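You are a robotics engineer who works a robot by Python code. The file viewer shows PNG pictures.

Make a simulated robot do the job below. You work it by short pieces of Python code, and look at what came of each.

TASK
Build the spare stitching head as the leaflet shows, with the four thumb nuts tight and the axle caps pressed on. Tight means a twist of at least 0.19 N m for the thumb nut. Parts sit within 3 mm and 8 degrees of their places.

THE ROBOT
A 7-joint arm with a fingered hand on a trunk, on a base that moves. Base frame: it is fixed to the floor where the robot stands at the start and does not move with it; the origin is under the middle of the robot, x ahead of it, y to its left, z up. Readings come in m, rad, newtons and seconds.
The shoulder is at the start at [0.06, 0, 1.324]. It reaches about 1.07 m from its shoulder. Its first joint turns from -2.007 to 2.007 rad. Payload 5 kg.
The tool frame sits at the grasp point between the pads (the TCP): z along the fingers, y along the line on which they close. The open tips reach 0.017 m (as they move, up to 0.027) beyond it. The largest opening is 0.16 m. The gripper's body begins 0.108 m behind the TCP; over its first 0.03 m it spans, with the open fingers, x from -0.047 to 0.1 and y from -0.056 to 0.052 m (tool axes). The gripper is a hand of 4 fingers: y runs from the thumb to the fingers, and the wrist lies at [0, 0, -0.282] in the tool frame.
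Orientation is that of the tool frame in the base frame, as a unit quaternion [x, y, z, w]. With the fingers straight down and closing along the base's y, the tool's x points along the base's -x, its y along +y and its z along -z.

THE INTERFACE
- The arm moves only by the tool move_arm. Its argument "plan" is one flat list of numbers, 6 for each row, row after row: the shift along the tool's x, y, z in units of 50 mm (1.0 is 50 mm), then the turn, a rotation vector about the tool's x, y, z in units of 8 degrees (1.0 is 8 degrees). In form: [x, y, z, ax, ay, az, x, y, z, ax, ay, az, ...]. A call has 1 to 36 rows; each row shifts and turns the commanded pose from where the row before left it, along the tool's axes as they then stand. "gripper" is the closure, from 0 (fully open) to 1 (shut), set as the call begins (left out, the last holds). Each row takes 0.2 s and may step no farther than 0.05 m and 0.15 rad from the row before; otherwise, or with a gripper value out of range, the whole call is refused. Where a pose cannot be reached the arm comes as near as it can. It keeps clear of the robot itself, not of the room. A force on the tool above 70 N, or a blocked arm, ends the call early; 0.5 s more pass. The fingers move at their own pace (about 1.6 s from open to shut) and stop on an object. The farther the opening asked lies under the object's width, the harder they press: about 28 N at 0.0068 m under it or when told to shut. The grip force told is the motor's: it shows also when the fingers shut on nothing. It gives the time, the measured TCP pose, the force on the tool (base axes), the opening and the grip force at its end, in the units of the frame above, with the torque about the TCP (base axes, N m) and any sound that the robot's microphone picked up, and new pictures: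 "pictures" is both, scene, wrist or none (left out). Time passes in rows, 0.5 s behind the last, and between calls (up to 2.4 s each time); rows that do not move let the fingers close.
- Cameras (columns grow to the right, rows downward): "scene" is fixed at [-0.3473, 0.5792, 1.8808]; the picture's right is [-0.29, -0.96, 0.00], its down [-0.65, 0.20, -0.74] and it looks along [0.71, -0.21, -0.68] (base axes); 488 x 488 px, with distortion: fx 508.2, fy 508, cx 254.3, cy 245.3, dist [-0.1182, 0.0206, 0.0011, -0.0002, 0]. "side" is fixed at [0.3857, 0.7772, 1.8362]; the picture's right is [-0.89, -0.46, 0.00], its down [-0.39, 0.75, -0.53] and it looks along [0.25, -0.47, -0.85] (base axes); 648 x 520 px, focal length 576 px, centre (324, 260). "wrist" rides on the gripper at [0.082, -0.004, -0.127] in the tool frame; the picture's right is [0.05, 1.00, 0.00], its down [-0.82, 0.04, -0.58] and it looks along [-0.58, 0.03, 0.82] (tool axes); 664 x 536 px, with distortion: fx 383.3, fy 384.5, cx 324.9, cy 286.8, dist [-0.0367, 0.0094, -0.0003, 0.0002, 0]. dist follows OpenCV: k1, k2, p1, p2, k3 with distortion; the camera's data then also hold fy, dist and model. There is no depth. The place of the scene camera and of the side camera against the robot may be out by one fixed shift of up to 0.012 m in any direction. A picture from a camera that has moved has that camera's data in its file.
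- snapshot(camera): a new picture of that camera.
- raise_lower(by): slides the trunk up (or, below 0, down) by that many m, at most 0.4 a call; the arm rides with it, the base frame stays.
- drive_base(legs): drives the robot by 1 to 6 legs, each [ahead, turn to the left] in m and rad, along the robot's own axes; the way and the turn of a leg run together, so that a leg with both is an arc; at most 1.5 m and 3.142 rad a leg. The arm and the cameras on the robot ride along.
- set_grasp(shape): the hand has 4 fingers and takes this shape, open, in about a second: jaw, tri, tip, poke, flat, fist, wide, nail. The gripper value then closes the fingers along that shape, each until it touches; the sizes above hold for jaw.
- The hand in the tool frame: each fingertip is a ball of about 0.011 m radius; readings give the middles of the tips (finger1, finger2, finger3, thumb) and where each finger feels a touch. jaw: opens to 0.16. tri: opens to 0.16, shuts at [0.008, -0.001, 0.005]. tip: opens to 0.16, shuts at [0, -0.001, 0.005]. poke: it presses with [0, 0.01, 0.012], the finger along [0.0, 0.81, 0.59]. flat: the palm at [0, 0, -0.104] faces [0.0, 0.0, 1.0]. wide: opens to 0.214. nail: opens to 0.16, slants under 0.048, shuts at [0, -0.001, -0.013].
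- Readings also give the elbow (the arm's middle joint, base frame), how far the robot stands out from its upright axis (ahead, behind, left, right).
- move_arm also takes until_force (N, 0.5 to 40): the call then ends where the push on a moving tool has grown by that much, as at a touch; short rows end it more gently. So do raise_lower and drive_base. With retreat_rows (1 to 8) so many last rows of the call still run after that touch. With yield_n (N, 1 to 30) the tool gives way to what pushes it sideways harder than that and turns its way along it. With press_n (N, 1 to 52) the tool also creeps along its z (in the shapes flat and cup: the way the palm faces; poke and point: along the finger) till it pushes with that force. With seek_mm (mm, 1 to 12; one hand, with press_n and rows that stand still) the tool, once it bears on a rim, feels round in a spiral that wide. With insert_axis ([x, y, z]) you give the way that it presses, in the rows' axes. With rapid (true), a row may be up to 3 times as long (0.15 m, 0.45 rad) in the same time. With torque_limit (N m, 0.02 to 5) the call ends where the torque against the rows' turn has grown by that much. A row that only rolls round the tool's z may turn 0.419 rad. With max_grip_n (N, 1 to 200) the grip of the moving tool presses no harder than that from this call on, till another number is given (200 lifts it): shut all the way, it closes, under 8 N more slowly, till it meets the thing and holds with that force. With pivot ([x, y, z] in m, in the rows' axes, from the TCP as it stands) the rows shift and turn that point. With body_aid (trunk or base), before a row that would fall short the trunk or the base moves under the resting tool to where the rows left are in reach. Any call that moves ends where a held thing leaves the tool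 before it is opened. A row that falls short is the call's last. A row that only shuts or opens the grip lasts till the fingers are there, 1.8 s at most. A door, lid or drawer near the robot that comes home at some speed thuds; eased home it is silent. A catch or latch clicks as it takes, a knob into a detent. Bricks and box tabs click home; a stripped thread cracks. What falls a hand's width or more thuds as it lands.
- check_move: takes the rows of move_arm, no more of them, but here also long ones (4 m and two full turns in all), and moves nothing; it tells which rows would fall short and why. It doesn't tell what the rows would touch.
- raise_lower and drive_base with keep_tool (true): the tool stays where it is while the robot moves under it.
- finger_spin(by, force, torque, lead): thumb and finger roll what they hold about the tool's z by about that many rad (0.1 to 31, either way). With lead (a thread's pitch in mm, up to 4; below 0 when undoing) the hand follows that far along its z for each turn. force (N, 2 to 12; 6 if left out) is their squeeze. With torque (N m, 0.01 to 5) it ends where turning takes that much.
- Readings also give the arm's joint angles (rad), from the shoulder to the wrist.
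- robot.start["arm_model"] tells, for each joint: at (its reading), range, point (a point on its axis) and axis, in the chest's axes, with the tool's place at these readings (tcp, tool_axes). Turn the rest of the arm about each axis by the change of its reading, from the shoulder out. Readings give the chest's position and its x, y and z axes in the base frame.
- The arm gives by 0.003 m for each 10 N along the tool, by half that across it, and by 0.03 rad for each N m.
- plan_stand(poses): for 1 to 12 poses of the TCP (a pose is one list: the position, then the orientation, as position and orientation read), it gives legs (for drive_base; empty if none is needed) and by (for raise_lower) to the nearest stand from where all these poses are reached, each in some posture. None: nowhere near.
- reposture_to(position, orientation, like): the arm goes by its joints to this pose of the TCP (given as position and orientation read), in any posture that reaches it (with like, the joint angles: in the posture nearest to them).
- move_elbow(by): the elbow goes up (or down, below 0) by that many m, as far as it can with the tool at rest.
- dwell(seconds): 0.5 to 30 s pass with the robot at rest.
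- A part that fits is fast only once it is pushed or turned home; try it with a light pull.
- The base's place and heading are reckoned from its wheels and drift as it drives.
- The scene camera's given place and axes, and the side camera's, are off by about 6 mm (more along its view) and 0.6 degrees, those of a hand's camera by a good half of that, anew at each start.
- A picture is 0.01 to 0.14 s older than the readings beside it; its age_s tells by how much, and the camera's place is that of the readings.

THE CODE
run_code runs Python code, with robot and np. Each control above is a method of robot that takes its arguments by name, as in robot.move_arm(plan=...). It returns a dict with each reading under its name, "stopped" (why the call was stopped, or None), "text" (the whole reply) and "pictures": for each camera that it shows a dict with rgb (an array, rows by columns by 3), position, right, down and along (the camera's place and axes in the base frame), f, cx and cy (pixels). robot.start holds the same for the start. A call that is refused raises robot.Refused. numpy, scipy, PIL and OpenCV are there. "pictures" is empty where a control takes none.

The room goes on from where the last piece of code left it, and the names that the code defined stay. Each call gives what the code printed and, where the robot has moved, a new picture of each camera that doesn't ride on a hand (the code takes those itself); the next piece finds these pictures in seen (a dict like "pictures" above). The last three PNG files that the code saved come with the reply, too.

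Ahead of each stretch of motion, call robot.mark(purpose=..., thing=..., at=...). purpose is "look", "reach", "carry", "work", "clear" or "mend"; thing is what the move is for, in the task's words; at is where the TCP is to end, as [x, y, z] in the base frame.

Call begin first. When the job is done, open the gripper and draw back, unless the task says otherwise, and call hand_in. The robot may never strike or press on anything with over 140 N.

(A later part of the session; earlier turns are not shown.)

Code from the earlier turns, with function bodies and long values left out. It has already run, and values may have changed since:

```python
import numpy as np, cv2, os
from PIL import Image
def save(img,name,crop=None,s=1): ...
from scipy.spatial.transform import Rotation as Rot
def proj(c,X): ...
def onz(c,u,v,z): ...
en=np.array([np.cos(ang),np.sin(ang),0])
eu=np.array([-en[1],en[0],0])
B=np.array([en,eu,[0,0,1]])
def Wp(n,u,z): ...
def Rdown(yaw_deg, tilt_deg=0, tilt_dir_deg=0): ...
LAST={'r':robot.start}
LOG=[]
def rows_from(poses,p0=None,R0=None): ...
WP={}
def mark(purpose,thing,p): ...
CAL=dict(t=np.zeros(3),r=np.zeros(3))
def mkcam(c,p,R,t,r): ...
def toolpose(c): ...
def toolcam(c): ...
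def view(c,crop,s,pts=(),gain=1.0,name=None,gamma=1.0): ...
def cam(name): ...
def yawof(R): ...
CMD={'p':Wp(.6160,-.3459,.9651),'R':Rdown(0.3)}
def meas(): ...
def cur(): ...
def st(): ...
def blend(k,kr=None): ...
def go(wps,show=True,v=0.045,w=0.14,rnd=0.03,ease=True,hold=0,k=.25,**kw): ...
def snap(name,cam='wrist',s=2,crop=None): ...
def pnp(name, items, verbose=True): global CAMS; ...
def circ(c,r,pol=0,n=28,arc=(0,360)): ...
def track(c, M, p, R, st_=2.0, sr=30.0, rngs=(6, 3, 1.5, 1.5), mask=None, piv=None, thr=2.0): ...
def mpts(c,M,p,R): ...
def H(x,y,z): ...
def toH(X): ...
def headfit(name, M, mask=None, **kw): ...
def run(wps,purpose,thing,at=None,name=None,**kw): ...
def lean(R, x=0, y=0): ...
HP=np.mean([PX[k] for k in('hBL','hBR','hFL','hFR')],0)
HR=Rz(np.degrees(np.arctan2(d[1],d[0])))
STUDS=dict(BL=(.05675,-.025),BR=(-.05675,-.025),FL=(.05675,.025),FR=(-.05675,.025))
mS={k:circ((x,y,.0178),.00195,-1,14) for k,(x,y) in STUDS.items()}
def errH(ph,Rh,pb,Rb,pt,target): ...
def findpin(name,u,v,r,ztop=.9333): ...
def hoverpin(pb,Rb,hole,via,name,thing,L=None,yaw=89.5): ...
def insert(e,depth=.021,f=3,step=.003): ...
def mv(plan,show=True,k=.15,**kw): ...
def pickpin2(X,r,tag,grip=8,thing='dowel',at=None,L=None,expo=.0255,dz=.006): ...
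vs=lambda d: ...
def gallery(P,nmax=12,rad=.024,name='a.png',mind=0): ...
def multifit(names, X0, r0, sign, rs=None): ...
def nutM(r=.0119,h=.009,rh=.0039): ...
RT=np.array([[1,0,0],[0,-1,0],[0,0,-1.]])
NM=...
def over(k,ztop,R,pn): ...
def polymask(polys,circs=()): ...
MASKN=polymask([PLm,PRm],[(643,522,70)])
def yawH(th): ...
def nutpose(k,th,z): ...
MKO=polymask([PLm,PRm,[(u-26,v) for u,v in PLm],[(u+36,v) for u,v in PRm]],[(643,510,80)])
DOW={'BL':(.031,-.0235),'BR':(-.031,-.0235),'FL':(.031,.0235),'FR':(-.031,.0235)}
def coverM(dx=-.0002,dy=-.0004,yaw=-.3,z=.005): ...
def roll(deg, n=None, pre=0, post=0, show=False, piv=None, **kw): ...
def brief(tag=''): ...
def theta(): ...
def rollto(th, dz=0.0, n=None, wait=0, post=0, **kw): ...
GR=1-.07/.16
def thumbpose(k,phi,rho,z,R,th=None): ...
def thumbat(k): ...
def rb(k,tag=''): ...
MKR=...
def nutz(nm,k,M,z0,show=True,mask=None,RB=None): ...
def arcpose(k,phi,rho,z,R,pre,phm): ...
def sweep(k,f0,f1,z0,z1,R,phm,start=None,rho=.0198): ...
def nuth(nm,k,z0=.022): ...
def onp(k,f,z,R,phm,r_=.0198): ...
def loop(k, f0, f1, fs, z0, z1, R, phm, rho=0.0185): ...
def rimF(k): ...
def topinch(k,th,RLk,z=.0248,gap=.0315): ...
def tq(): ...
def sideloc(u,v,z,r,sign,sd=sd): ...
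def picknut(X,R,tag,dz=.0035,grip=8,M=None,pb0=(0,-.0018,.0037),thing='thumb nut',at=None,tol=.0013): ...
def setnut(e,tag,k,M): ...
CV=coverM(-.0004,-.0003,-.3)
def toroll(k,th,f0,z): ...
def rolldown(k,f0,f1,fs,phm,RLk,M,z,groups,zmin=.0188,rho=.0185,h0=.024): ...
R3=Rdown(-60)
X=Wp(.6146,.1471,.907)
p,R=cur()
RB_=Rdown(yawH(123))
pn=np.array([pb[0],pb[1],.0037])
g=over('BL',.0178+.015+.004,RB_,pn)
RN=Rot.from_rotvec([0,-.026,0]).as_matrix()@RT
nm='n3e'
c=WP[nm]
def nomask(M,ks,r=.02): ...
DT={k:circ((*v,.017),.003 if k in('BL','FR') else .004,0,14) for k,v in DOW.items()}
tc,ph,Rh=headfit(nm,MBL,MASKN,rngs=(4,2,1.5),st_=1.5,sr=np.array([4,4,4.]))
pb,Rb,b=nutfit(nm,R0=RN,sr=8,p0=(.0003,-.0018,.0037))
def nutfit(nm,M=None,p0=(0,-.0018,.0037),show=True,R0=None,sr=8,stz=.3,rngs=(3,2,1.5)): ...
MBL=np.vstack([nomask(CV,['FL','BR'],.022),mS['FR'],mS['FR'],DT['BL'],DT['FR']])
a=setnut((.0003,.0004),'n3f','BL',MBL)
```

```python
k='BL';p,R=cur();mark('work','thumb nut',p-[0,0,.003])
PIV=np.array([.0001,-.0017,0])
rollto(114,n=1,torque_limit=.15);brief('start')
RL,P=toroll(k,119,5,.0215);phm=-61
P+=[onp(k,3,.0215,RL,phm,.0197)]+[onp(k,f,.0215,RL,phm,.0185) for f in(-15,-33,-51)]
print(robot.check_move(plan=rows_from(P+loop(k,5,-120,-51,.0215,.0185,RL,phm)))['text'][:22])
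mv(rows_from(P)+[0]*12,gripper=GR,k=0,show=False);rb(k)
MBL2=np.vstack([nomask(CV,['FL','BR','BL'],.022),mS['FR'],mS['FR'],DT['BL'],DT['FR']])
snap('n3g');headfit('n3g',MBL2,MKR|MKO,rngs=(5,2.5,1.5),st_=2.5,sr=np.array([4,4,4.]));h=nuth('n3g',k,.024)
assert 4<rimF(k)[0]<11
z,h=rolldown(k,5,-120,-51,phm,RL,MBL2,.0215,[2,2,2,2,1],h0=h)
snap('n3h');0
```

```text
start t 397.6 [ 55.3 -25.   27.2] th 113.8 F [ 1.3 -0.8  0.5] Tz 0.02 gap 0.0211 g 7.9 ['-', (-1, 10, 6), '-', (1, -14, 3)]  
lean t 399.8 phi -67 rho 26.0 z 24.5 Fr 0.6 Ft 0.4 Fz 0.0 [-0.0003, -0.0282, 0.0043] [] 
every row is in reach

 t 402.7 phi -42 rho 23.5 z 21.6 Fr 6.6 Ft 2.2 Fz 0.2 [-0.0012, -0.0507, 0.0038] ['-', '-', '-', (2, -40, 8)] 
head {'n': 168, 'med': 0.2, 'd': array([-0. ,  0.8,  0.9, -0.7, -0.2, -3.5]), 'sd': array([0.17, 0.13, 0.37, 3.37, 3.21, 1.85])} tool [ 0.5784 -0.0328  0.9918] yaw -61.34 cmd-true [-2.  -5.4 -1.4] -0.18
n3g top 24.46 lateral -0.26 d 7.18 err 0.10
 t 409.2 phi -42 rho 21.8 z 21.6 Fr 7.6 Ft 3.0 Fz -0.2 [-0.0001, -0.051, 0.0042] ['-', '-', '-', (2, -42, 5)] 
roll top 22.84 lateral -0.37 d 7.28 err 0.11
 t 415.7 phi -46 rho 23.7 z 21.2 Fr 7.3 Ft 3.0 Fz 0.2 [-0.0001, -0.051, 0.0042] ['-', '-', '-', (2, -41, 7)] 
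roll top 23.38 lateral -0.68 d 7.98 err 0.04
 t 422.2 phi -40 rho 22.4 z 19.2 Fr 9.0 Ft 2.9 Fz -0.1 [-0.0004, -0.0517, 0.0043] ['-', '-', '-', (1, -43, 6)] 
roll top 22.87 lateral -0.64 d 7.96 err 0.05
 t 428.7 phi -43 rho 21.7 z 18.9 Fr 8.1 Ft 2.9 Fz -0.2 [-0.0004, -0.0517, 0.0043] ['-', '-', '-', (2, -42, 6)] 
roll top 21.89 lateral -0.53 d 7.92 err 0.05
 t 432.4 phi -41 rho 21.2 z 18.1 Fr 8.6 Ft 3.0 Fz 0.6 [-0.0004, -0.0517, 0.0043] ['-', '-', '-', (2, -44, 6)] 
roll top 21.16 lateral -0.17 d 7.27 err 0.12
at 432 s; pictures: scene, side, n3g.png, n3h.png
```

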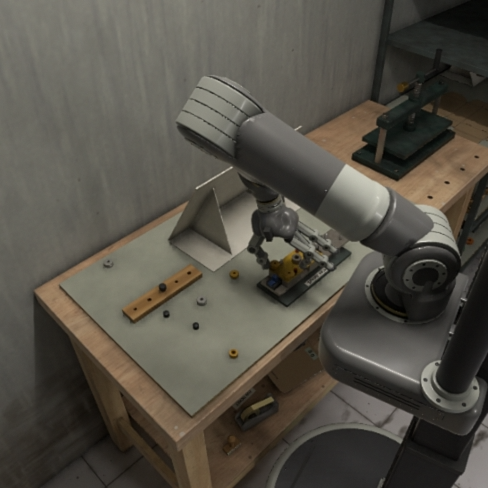

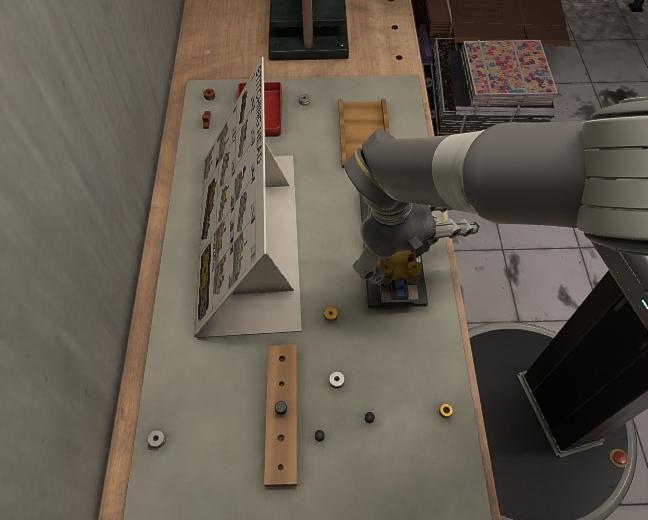

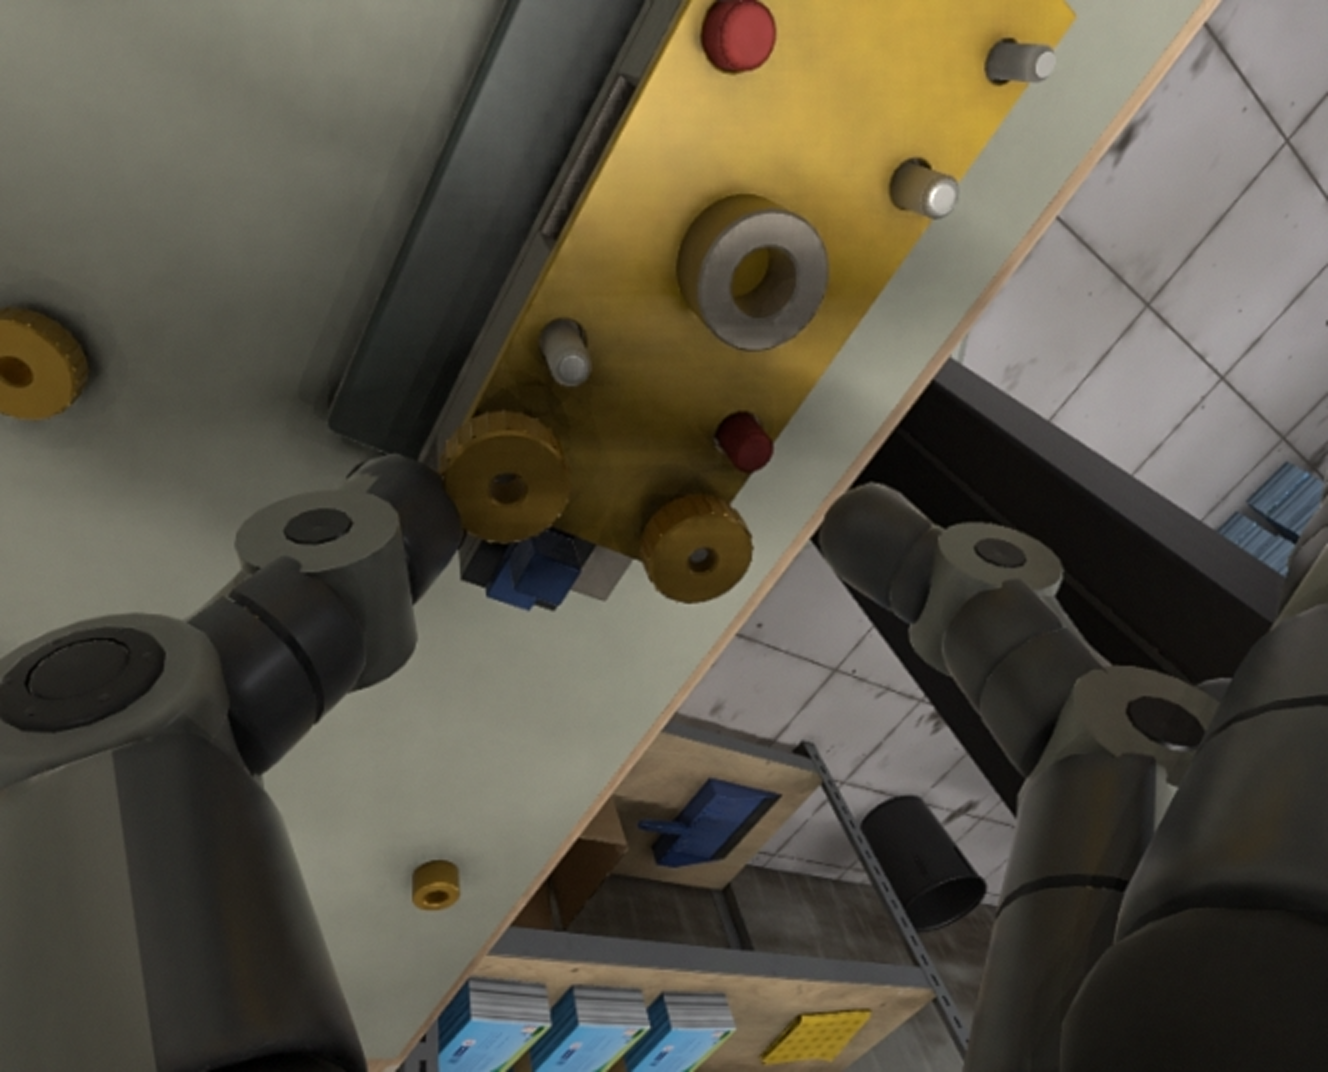

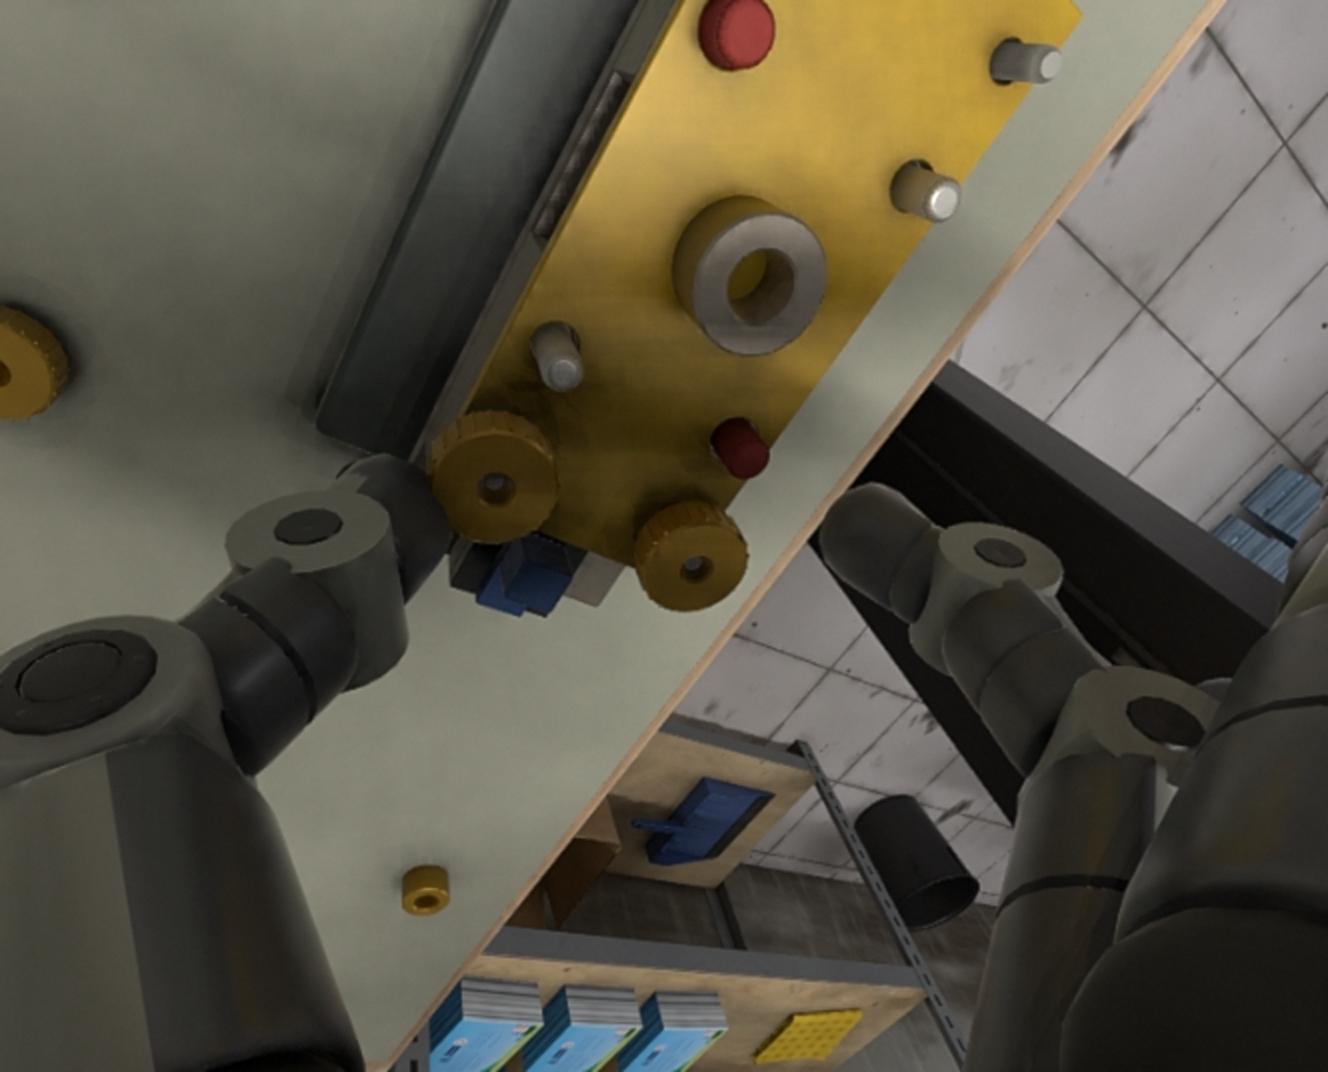

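```python
z,h=rolldown(k,5,-120,-51,phm,RL,MBL2,z,[1,1,1,1,1],h0=h)
snap('n3i',s=0);0
```

```text
t 436.1 phi -42 rho 21.4 z 18.5 Fr 8.9 Ft 3.0 Fz 0.4 [-0.0004, -0.0517, 0.0043] ['-', '-', '-', (2, -42, 7)] 
roll top 21.48 lateral -0.56 d 7.95 err 0.07
 t 439.8 phi -44 rho 22.1 z 19.7 Fr 8.7 Ft 2.6 Fz 0.8 [-0.0004, -0.0517, 0.0043] ['-', '-', '-', (4, -44, 8)] 
roll top 20.91 lateral -0.23 d 7.31 err 0.13
 t 443.5 phi -39 rho 22.5 z 17.9 Fr 8.6 Ft 2.3 Fz 0.8 [-0.0004, -0.0517, 0.0043] ['-', '-', '-', (2, -42, 6)] 
roll top 20.38 lateral -0.27 d 7.21 err 0.14
 t 447.2 phi -44 rho 22.6 z 18.7 Fr 9.3 Ft 3.4 Fz 1.2 [0.0008, -0.0527, 0.004] ['-', '-', '-', (3, -44, 6)] 
roll top 21.36 lateral -0.80 d 8.02 err 0.05
 t 450.6 phi -8 rho 17.9 z 18.6 Fr 15.7 Ft 13.7 Fz 1.3 [0.0004, -0.0469, 0.0045] ['-', '-', '-', (9, -45, 4)] 
roll top 20.28 lateral 0.08 d 9.18 err 0.30
snug
at 451 s; pictures: scene, side
```

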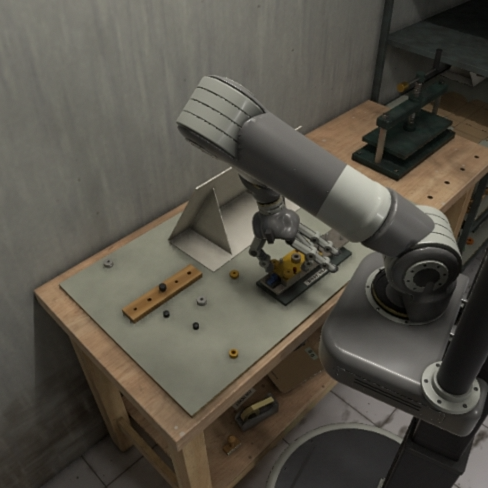

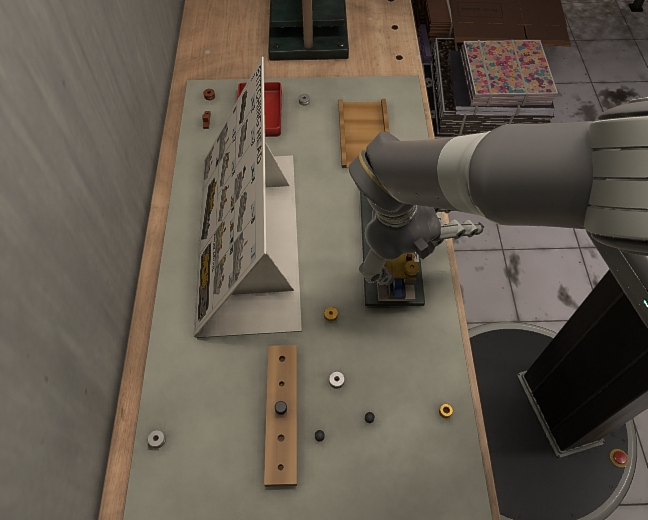

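```python
snap('n3j');st();print(toH(cur()[0]),toH(meas()[0]))
save(seen['side']['rgb'],'side.png',(320,150,480,330),6)
```

```text
t 450.6 nuz [ 0.5686 -0.031   0.9878] yaw -59.98 cmd-meas [ 7.8 -7.2 -0.1] -1.54 zax [-0.2197 -0.1092] F [-10.2  16.6   1.3] T [0.28 0.07 0.83] gap 0.069 grip 0.0 stopped: None
   tips [-0.0004, 0.0452, 0.0059] [0.0004, -0.0469, 0.0045] q [-0.469, 0.932, -0.974, 2.217, 0.679, 0.916, 1.454] {'mean force': [-18.45, 9.68, 1.3], 'touch': [None, None, None, [0.0089, -0.0446, 0.004]]}
[0.0449 0.0031 0.0344] [0.052  0.0109 0.0344]
at 451 s; pictures: n3j.png, side.png
```

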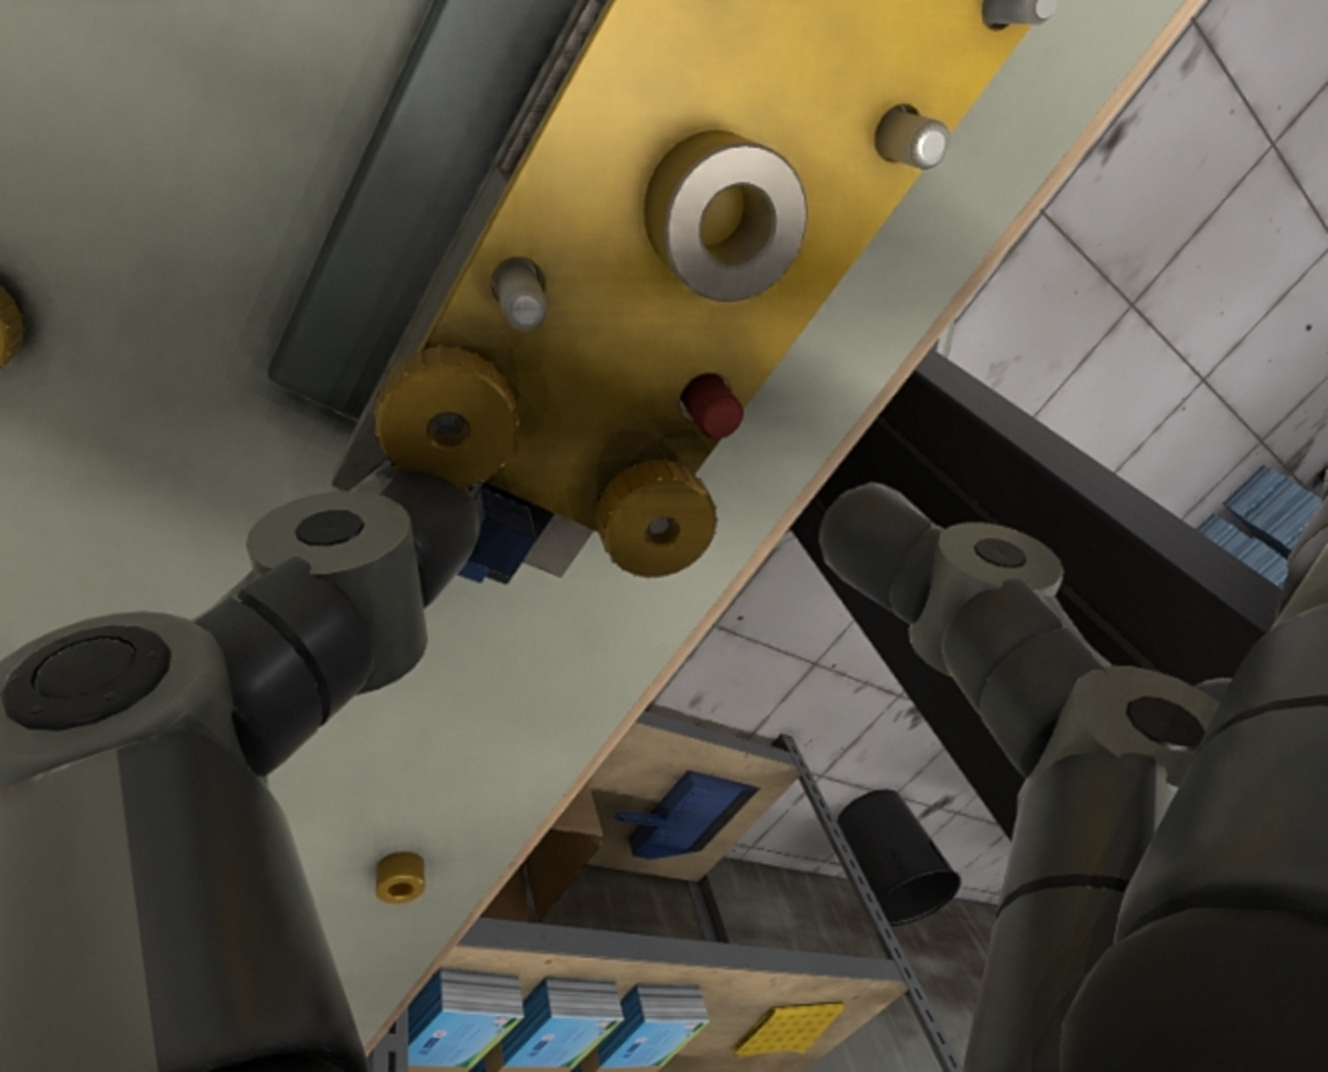

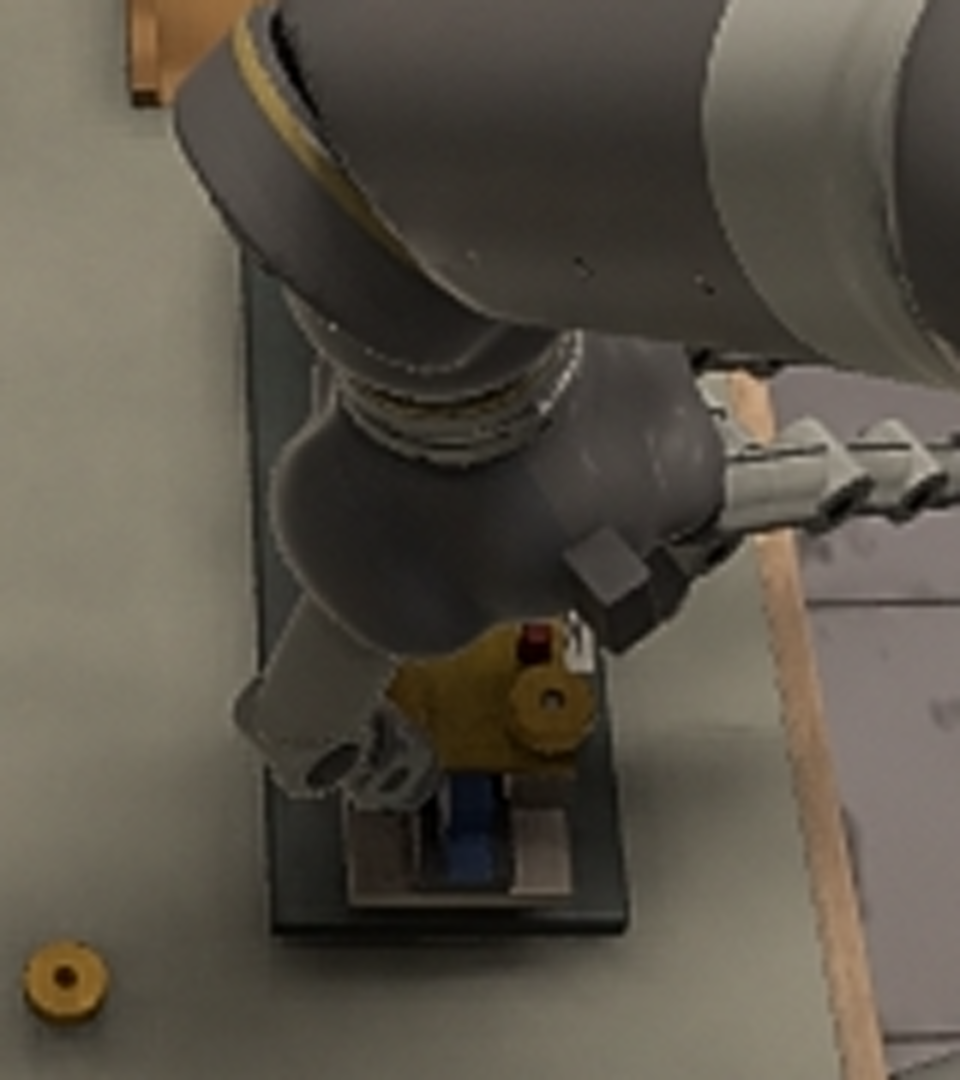

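```python
HP0,HR0=HP.copy(),HR.copy()
c=WP['n3j'];p,R=toolpose(c);tc=toolcam(c)
cw=cam('n3j')
for nm_,(u,v,z_) in dict(hub=(737,223,.0208),FL=(660,529,.0213),BL=(449,428,.0213),dBL=(526,311,.017),dFR=(930,146,.017)).items():
    print(nm_,np.round(toH(onz(cw,u/2-.25,v/2-.25,HP[2]+z_))*1000,1))
```

```text
hub [-2.7 -4.4 20.8]
FL [54.7 18.4 21.3]
BL [ 53.4 -30.7  21.3]
dBL [ 29.  -27.5  17. ]
dFR [-31.9  20.5  17. ]
at 451 s; pictures: none, as the robot has not moved
```

```python
def sethead(name,M,mask,st_=3.,sry=25.,rngs=(6,3,1.5,1.5),apply=True):
    # head moved on the bench: fit x, y, yaw with the camera where the joints put it
    global HP,HR
    c=cam(name) if name not in CAMS else mkcam(WP[name],*toolpose(WP[name]),CAL['t'],CAL['r'])
    p,R,i=track(c,M,HP,HR,st_=np.array([st_,st_,.7]),sr=np.array([1.5,1.5,sry]),mask=mask,rngs=rngs)
    a=np.arctan2(R[1,0],R[0,0])-np.arctan2(HR[1,0],HR[0,0]);Rn=Rot.from_rotvec([0,0,a]).as_matrix()@HR;pn=np.r_[p[:2],HP[2]]
    print('head at',B@pn,'yaw %.2f'%np.degrees(np.arctan2((B@Rn)[1,0],(B@Rn)[0,0])),i)
    if apply: HP,HR=pn,Rn
    return pn,Rn
HP=H(-.0022,-.0043,0);HR=Rot.from_rotvec([0,0,np.radians(-1.6)]).as_matrix()@HR
sethead('n3j',MBL2,MKR|MKO)
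print(thumbat('BL'))
p,R=cur();mark('mend','thumb nut',thumbpose('BL',3,.03,.021,RL)[0])
mv(rows_from([thumbpose('BL',-3,.0235,.019,RL),thumbpose('BL',0,.03,.0215,RL)]),k=0,show=False);rb('BL');st()
snap('n3k');sethead('n3k',MBL2,MKR|MKO,st_=1.5)
tc,ph,Rh=headfit('n3k',MBL2,MKR|MKO);nuth('n3k','BL',.021);nuth('n3k','FL',.021)
view(WP['n3k'],(120,0,560,330),3,[(mpts(tc,MBL2,ph,Rh),(255,0,0))],gamma=.7,name='a.png');0
```

```text
head at [ 0.5825 -0.0853  0.9534] yaw 88.22 {'n': 140, 'med': 0.17, 'd': array([-0.7, -0.3, -0.2, -0.1, -0.1,  6. ]), 'sd': array([0.09, 0.12, 0.24, 1.47, 1.45, 2.29])}
(np.float64(7.800639799514576), np.float64(20.51785618397006), np.float64(18.576362134066216))
 t 451.5 phi 6 rho 32.7 z 20.4 Fr -0.2 Ft -0.2 Fz 0.7 [-0.0005, -0.0489, 0.0047] [] 
t 451.5 nuz [ 0.5664 -0.0194  0.9901] yaw -61.29 cmd-meas [ 4.6 -1.3 -0.5] -0.23 zax [-0.2113 -0.1164] F [ 0.3 -0.1  0.7] T [ 0.01  0.04 -0.01] gap 0.0704 grip 0.0 stopped: None
   tips [-0.0004, 0.0452, 0.0059] [-0.0005, -0.0489, 0.0047] q [-0.518, 0.929, -0.986, 2.234, 0.689, 0.913, 1.501] 
head at [ 0.582  -0.0841  0.9534] yaw 88.10 {'n': 121, 'med': 0.13, 'd': array([-1. ,  0.8, -0.2, -0. , -0.1, -2.2]), 'sd': array([0.09, 0.12, 0.25, 1.47, 1.46, 2.6 ])}
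head {'n': 121, 'med': 0.15, 'd': array([-0. , -0. ,  0.2,  0.1,  0.1,  0.1]), 'sd': array([0.1 , 0.13, 0.29, 1.9 , 1.92, 1.92])} tool [ 0.5667 -0.0189  0.9898] yaw -61.35 cmd-true [ 4.2 -1.7 -0.2] -0.17
n3k top 20.78 lateral -0.61 d 7.90 err 0.03
n3k top 19.80 lateral -0.45 d 6.75 err 0.04
at 451 s; pictures: scene, side, n3k.png, a.png
```

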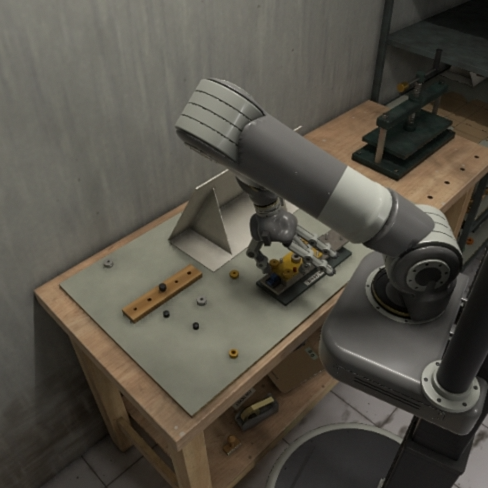

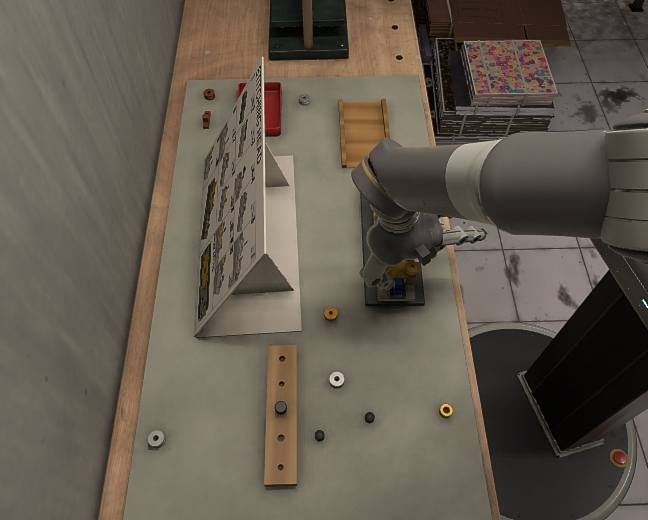

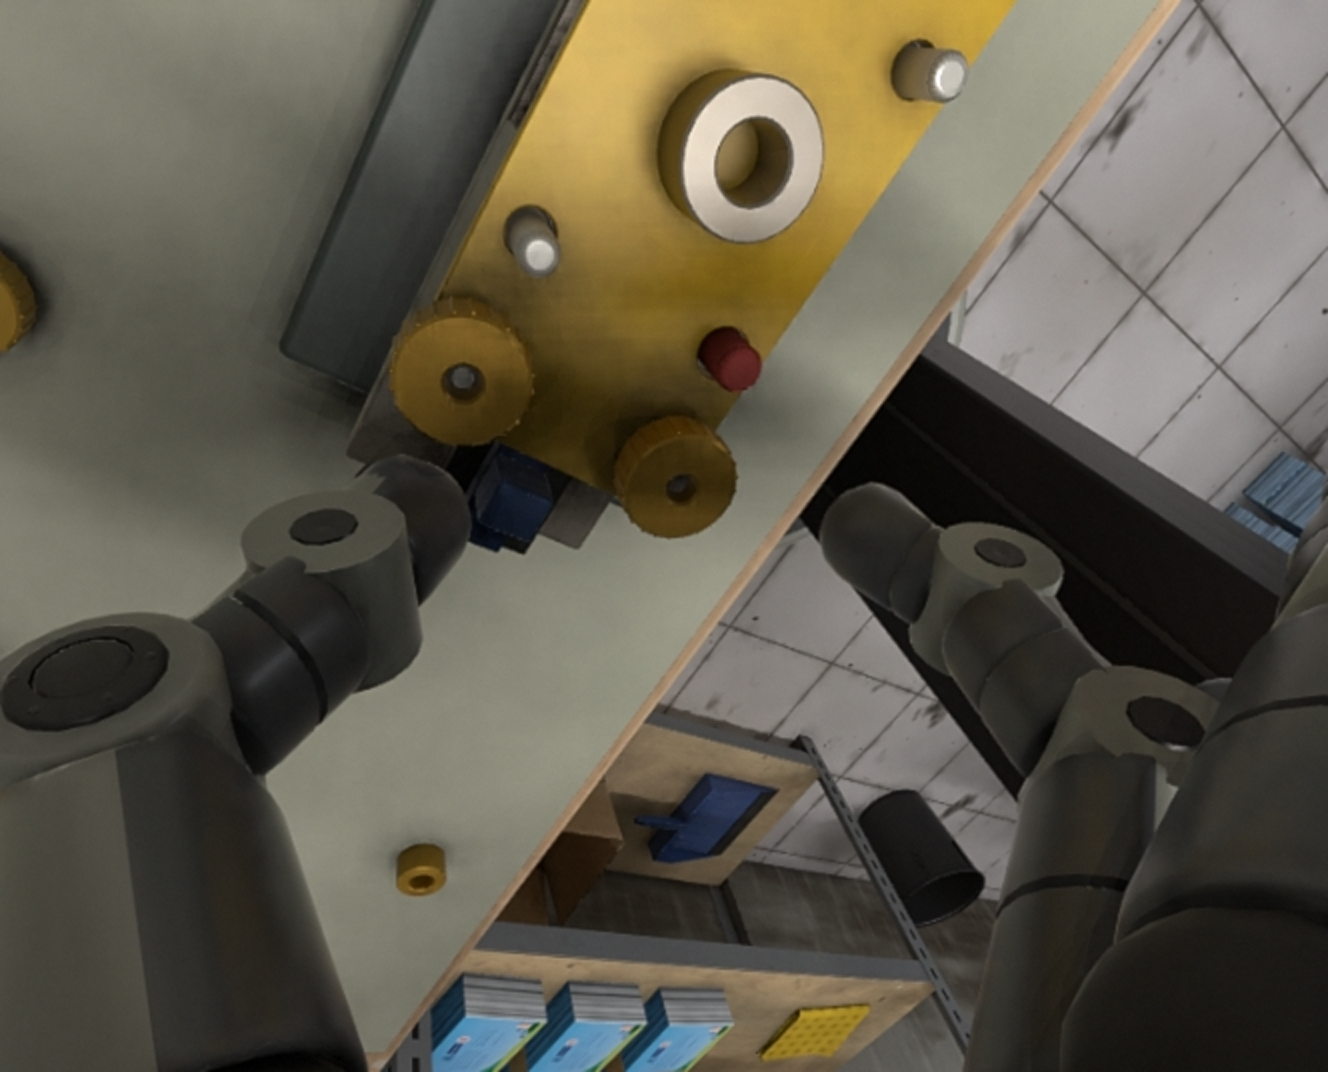

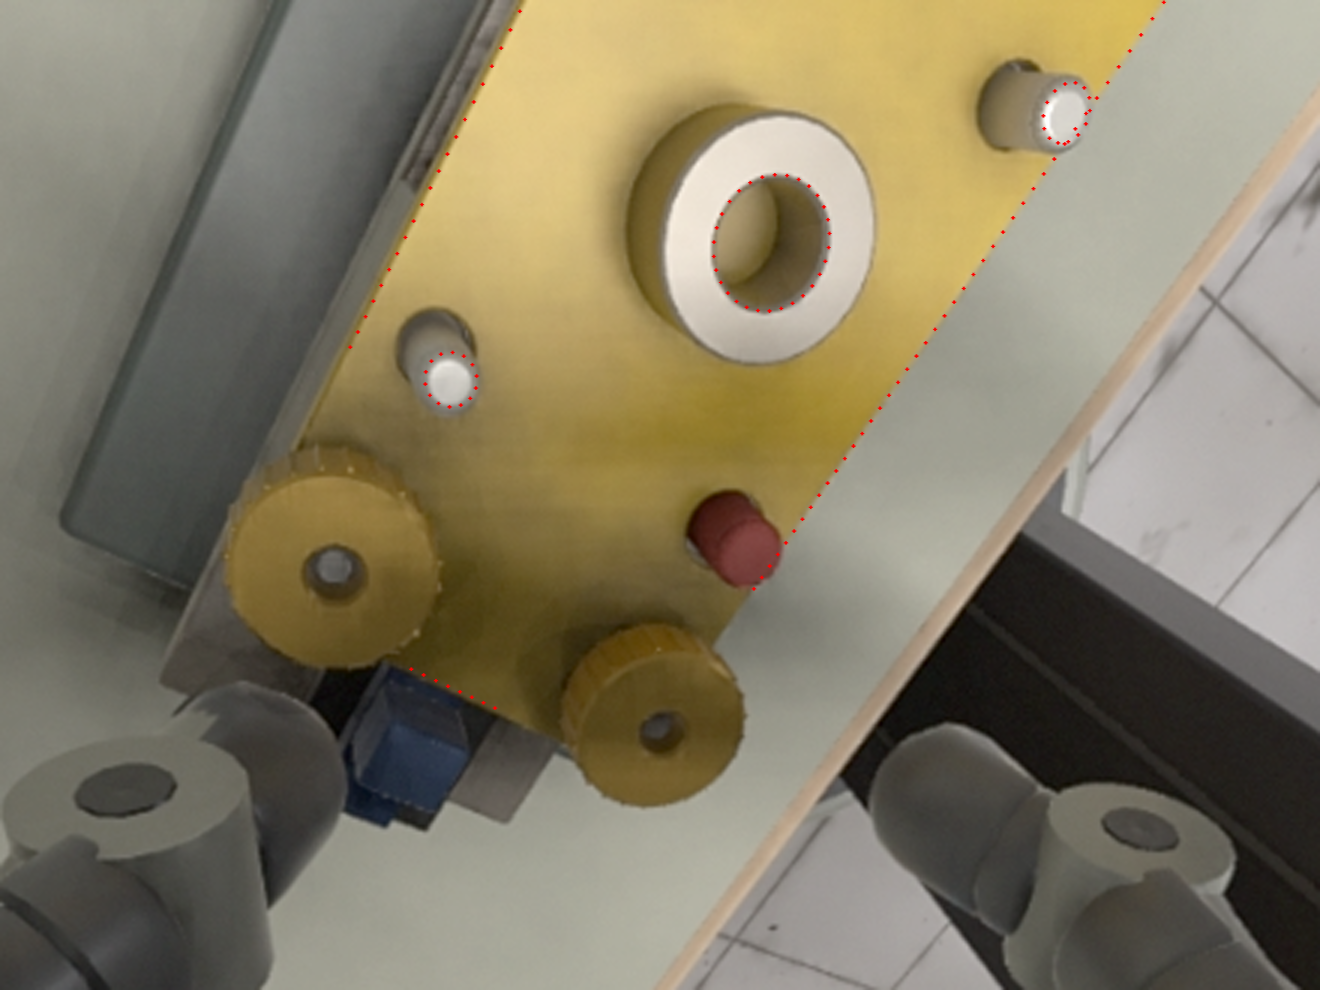

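```python
PIV3=np.array([-.0002,-.0015,.005])
def lpose(k,th,zc=.018,ln=7):
    R=lean(Rdown(yawH(th)),y=ln);return H(*STUDS[k],zc)-R@PIV3,R
def lbrief(k,tag=''):
    r=LAST['r'];p,R=meas();q=toH(p+R@PIV3);T=(np.array(r['ft_torque'])+np.cross(p-H(*STUDS[k],.018),r['ft_force']))[2]
    print(tag,'t %.1f'%r['clock'],np.round(q*1000,1),'th %.1f'%((yawof(R)-yawH(0)+180)%360-180),'F',np.round(HR.T@r['ft_force'],1),'Tz %.2f Tnut %.3f'%(r['ft_torque'][2],T),'gap',r['finger_gap'],'g',r['gripper_force'],[tuple(int(round(x*1000)) for x in t) if t else '-' for t in r.get('touch',[])],(r['stopped'] or '')[:70])
    return T
k='BL';g,R=lpose(k,132);mark('work','thumb nut',g)
ph_,rho,zz=thumbat(k)
mv(rows_from([thumbpose(k,-5,.03,.028,RL),thumbpose(k,-10,.03,.036,RL)]),k=0,show=False)
go([(g+[0,0,.02],R),(g+[0,0,.011],R)],v=.012,rnd=.004,k=0,gripper=1-.0315/.16)
snap('n3l');tc,ph,Rh=headfit('n3l',MBL2,MKO,st_=1.5);print(np.round((ph+Rh@[*STUDS[k],.018+.011])*1000,1))
```

```text
t 453.5 nuz [ 0.6053 -0.0287  0.9887] yaw -49.70 cmd-meas [ 3.  -0.3 -1.2] -0.21 zax [-0.0973 -0.0801] F [-0.5 -1.1  0.5] T [-0.02 -0.05  0.03] gap 0.0311 grip 0.1 stopped: None
   tips [-0.001, 0.0255, 0.0058] [0.0001, -0.0289, 0.0038] q [-0.403, 0.853, -0.906, 2.211, 0.771, 0.787, 1.265] 
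head {'n': 174, 'med': 0.17, 'd': array([ 0.7,  0.5, -0.6,  0.1,  1. , -1.5]), 'sd': array([0.16, 0.14, 0.35, 1.82, 1.77, 1.86])} tool [ 0.6051 -0.0272  0.9873] yaw -49.64 cmd-true [ 3.2 -1.8  0.2] -0.27
[ 3.2 -2.8  4.6]
at 454 s; pictures: scene, side, n3l.png
```

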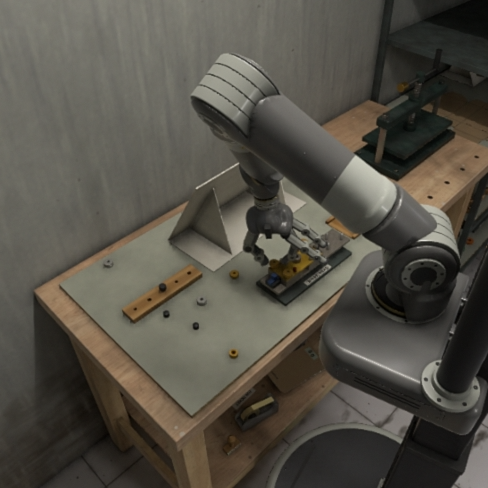

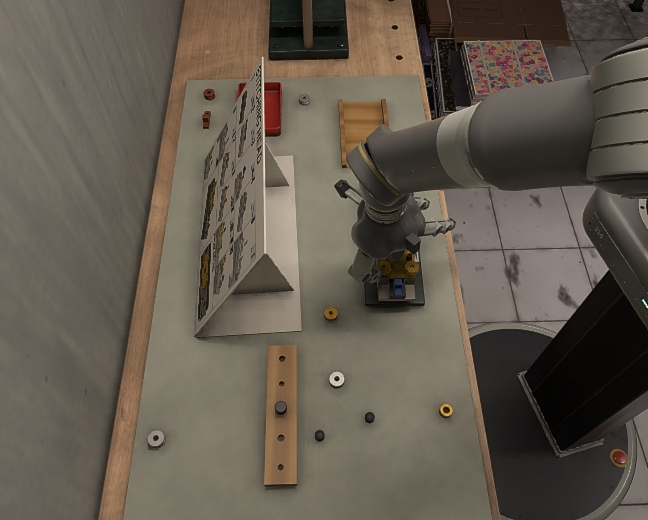

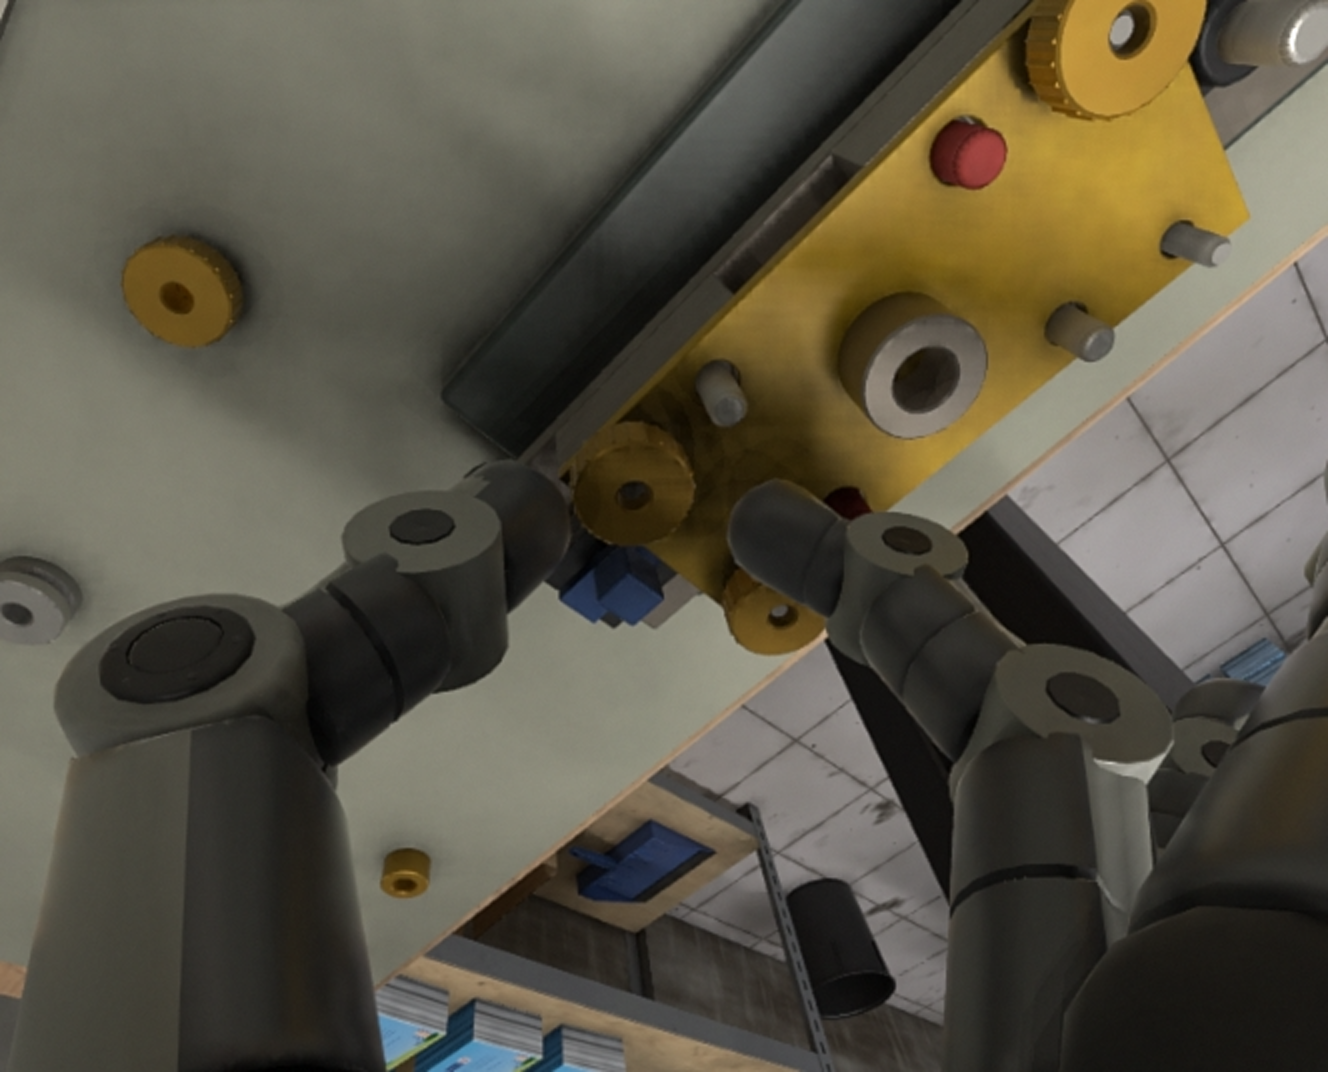

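```python
CMD['p']=CMD['p']-(.0031*en-.0015*eu);blend(0,.7)
g,R=lpose(k,132)
mv(rows_from([(g+[0,0,.009],R),(g+[0,0,.005],R),(g+[0,0,.002],R),(g,R)]),k=0,show=False);lbrief(k,'down')
snap('n3m',s=0);tc,ph,Rh=headfit('n3m',MBL2,MKO,st_=1.5);e=(ph+Rh@[*STUDS[k],.018])-PIV3;print(np.round(e*1000,1))
assert abs(e[0])<.0016 and abs(e[1])<.002
def lstroke(k,t0,t1,grip=21,lim=.26):
    mv([0]*6,gripper=1,max_grip_n=grip,k=0,show=False)
    P=[lpose(k,t) for t in np.linspace(t0,t1,6)[1:]];r=robot.move_arm(plan=rows_from(P),torque_limit=lim);LAST['r']=r;LOG.append(r['text'])
    if r['stopped']:
        t=(yawof(meas()[1])-yawH(0)-t0+180)%360-180+t0;CMD['p'],CMD['R']=lpose(k,t)
    else: CMD['p'],CMD['R']=P[-1]
    T=lbrief(k,'tighten');print('   ',r['fingertips']);return T
def lback(k,t0):
    t1=(theta()-t0+180)%360-180+t0;p,R=cur()
    mv(rows_from([(p+[0,0,2e-5],R),(p,R)]+[lpose(k,t) for t in np.linspace(t1,t0,4)[1:]]),gripper=1-.0295/.16,k=0,show=False);lbrief(k,'back')
T=lstroke(k,132,112);snap('n3n');0
```

```text
down t 454.7 [ 54.4 -24.2  17.2] th 131.9 F [-0.4 -0.   0.8] Tz 0.01 Tnut 0.011 gap 0.0311 g 0.1 [] 
head {'n': 173, 'med': 0.2, 'd': array([ 1. ,  0.5, -0.8,  1. ,  0.7, -3.1]), 'sd': array([0.15, 0.13, 0.31, 1.75, 1.72, 1.85])} tool [ 0.6071 -0.0296  0.9753] yaw -49.97 cmd-true [1.3 0.6 1.2] 0.06
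[ 0.3 -1.2 -1.4]
tighten t 457.2 [ 54.3 -25.1  17.3] th 112.0 F [-3.1 -1.6  0.4] Tz 0.13 Tnut 0.137 gap 0.0187 g 21.1 ['-', (0, 11, 5), '-', (-2, -14, 4)] 
    [[0.0298, 0.0959, 0.004], [-0.0002, 0.0175, 0.0063], [-0.0297, 0.1017, 0.0021], [0.0003, -0.0234, 0.0034]]
at 457 s; pictures: scene, side, n3n.png
```

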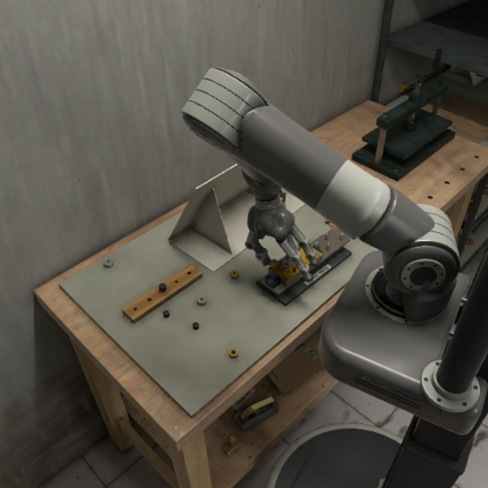

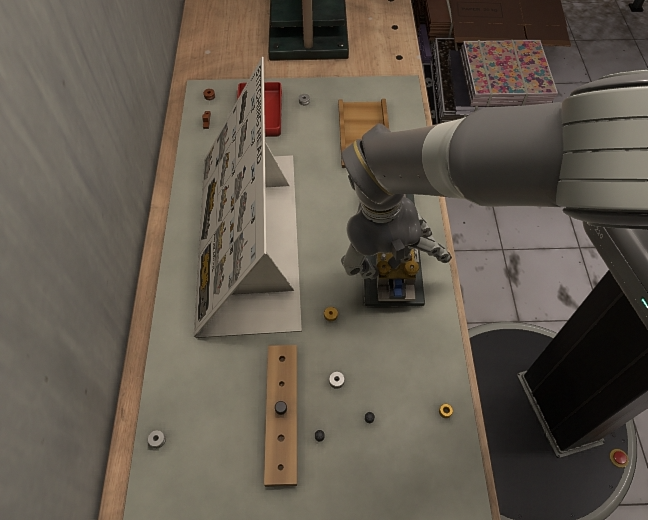

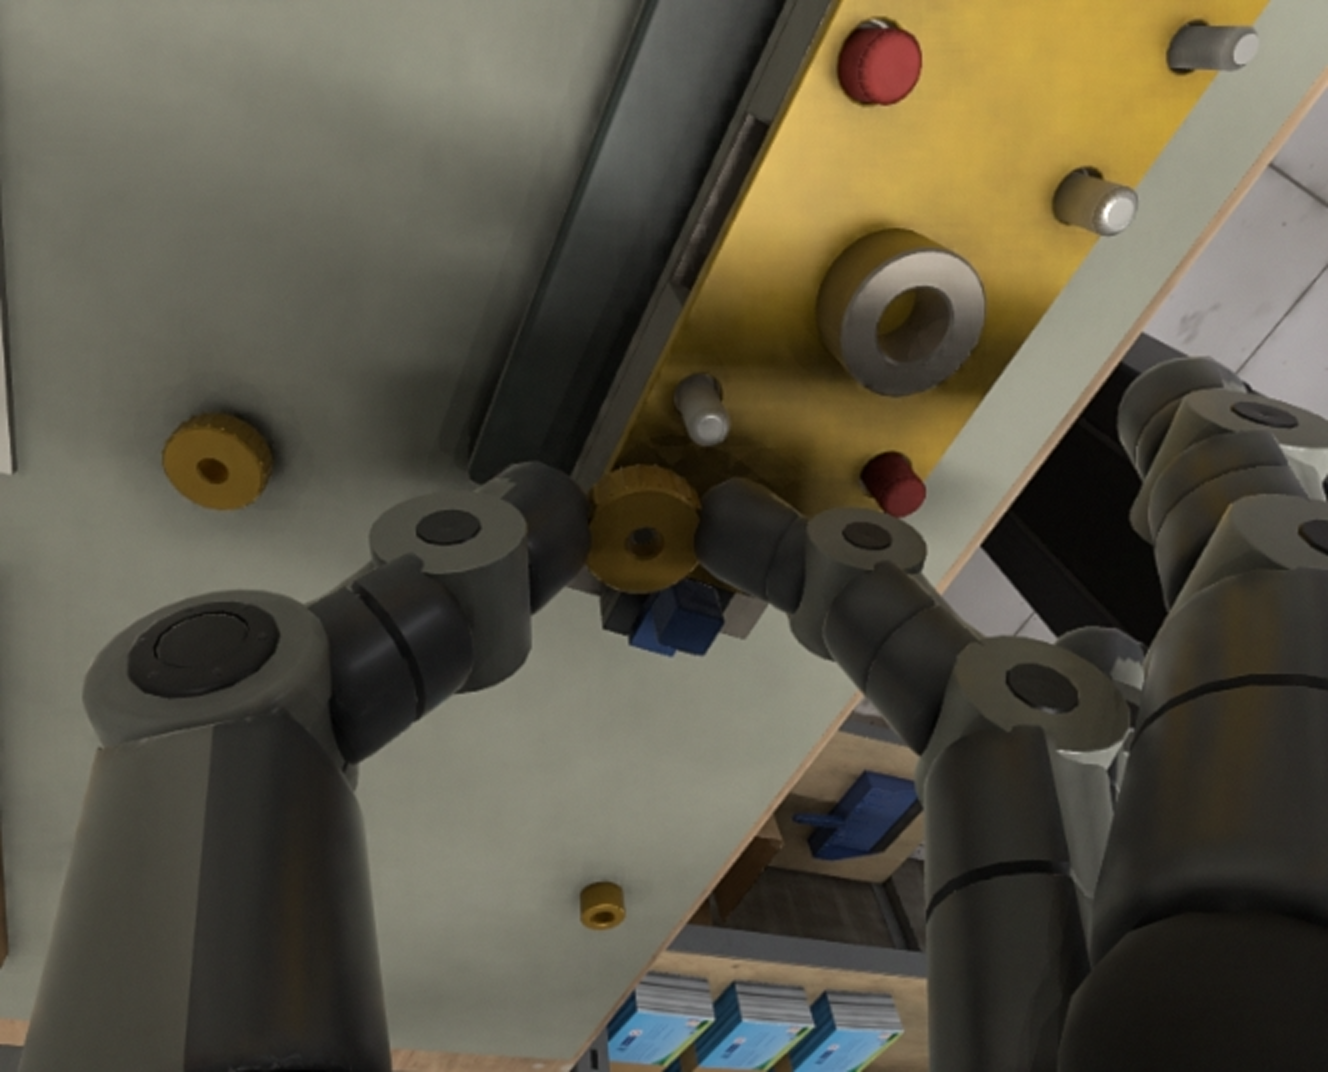

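```python
for j in range(3):
    lback(k,132);T=lstroke(k,132,112);snap('n3o%d'%j,s=0)
    if T>=.25 or LAST['r']['stopped']: break
ims=[view(WP[n],(280,220,370,300),5,gain=1.7,gamma=.8) for n in['n3n']+['n3o%d'%i for i in range(j+1)]];Image.fromarray(np.hstack(ims[-3:])).save('a.png')
```

```text
back t 459.3 [ 55.1 -24.9  20.4] th 132.0 F [0.5 0.4 0.2] Tz -0.01 Tnut -0.011 gap 0.0301 g 0.1 [] 
tighten t 462.4 [ 56.5 -25.9  17.6] th 118.0 F [-0.7 -0.3  1.7] Tz 0.19 Tnut 0.190 gap 0.0203 g 21.2 ['-', (-2, 11, 5), '-', (0, -13, 5)] stopped in row 5: the torque grew by the amount asked; the commanded p
    [[0.0294, 0.094, 0.0042], [0.0003, 0.0175, 0.0051], [-0.0303, 0.095, 0.0036], [0.0004, -0.0229, 0.0052]]
at 462 s; pictures: scene, side, a.png
```

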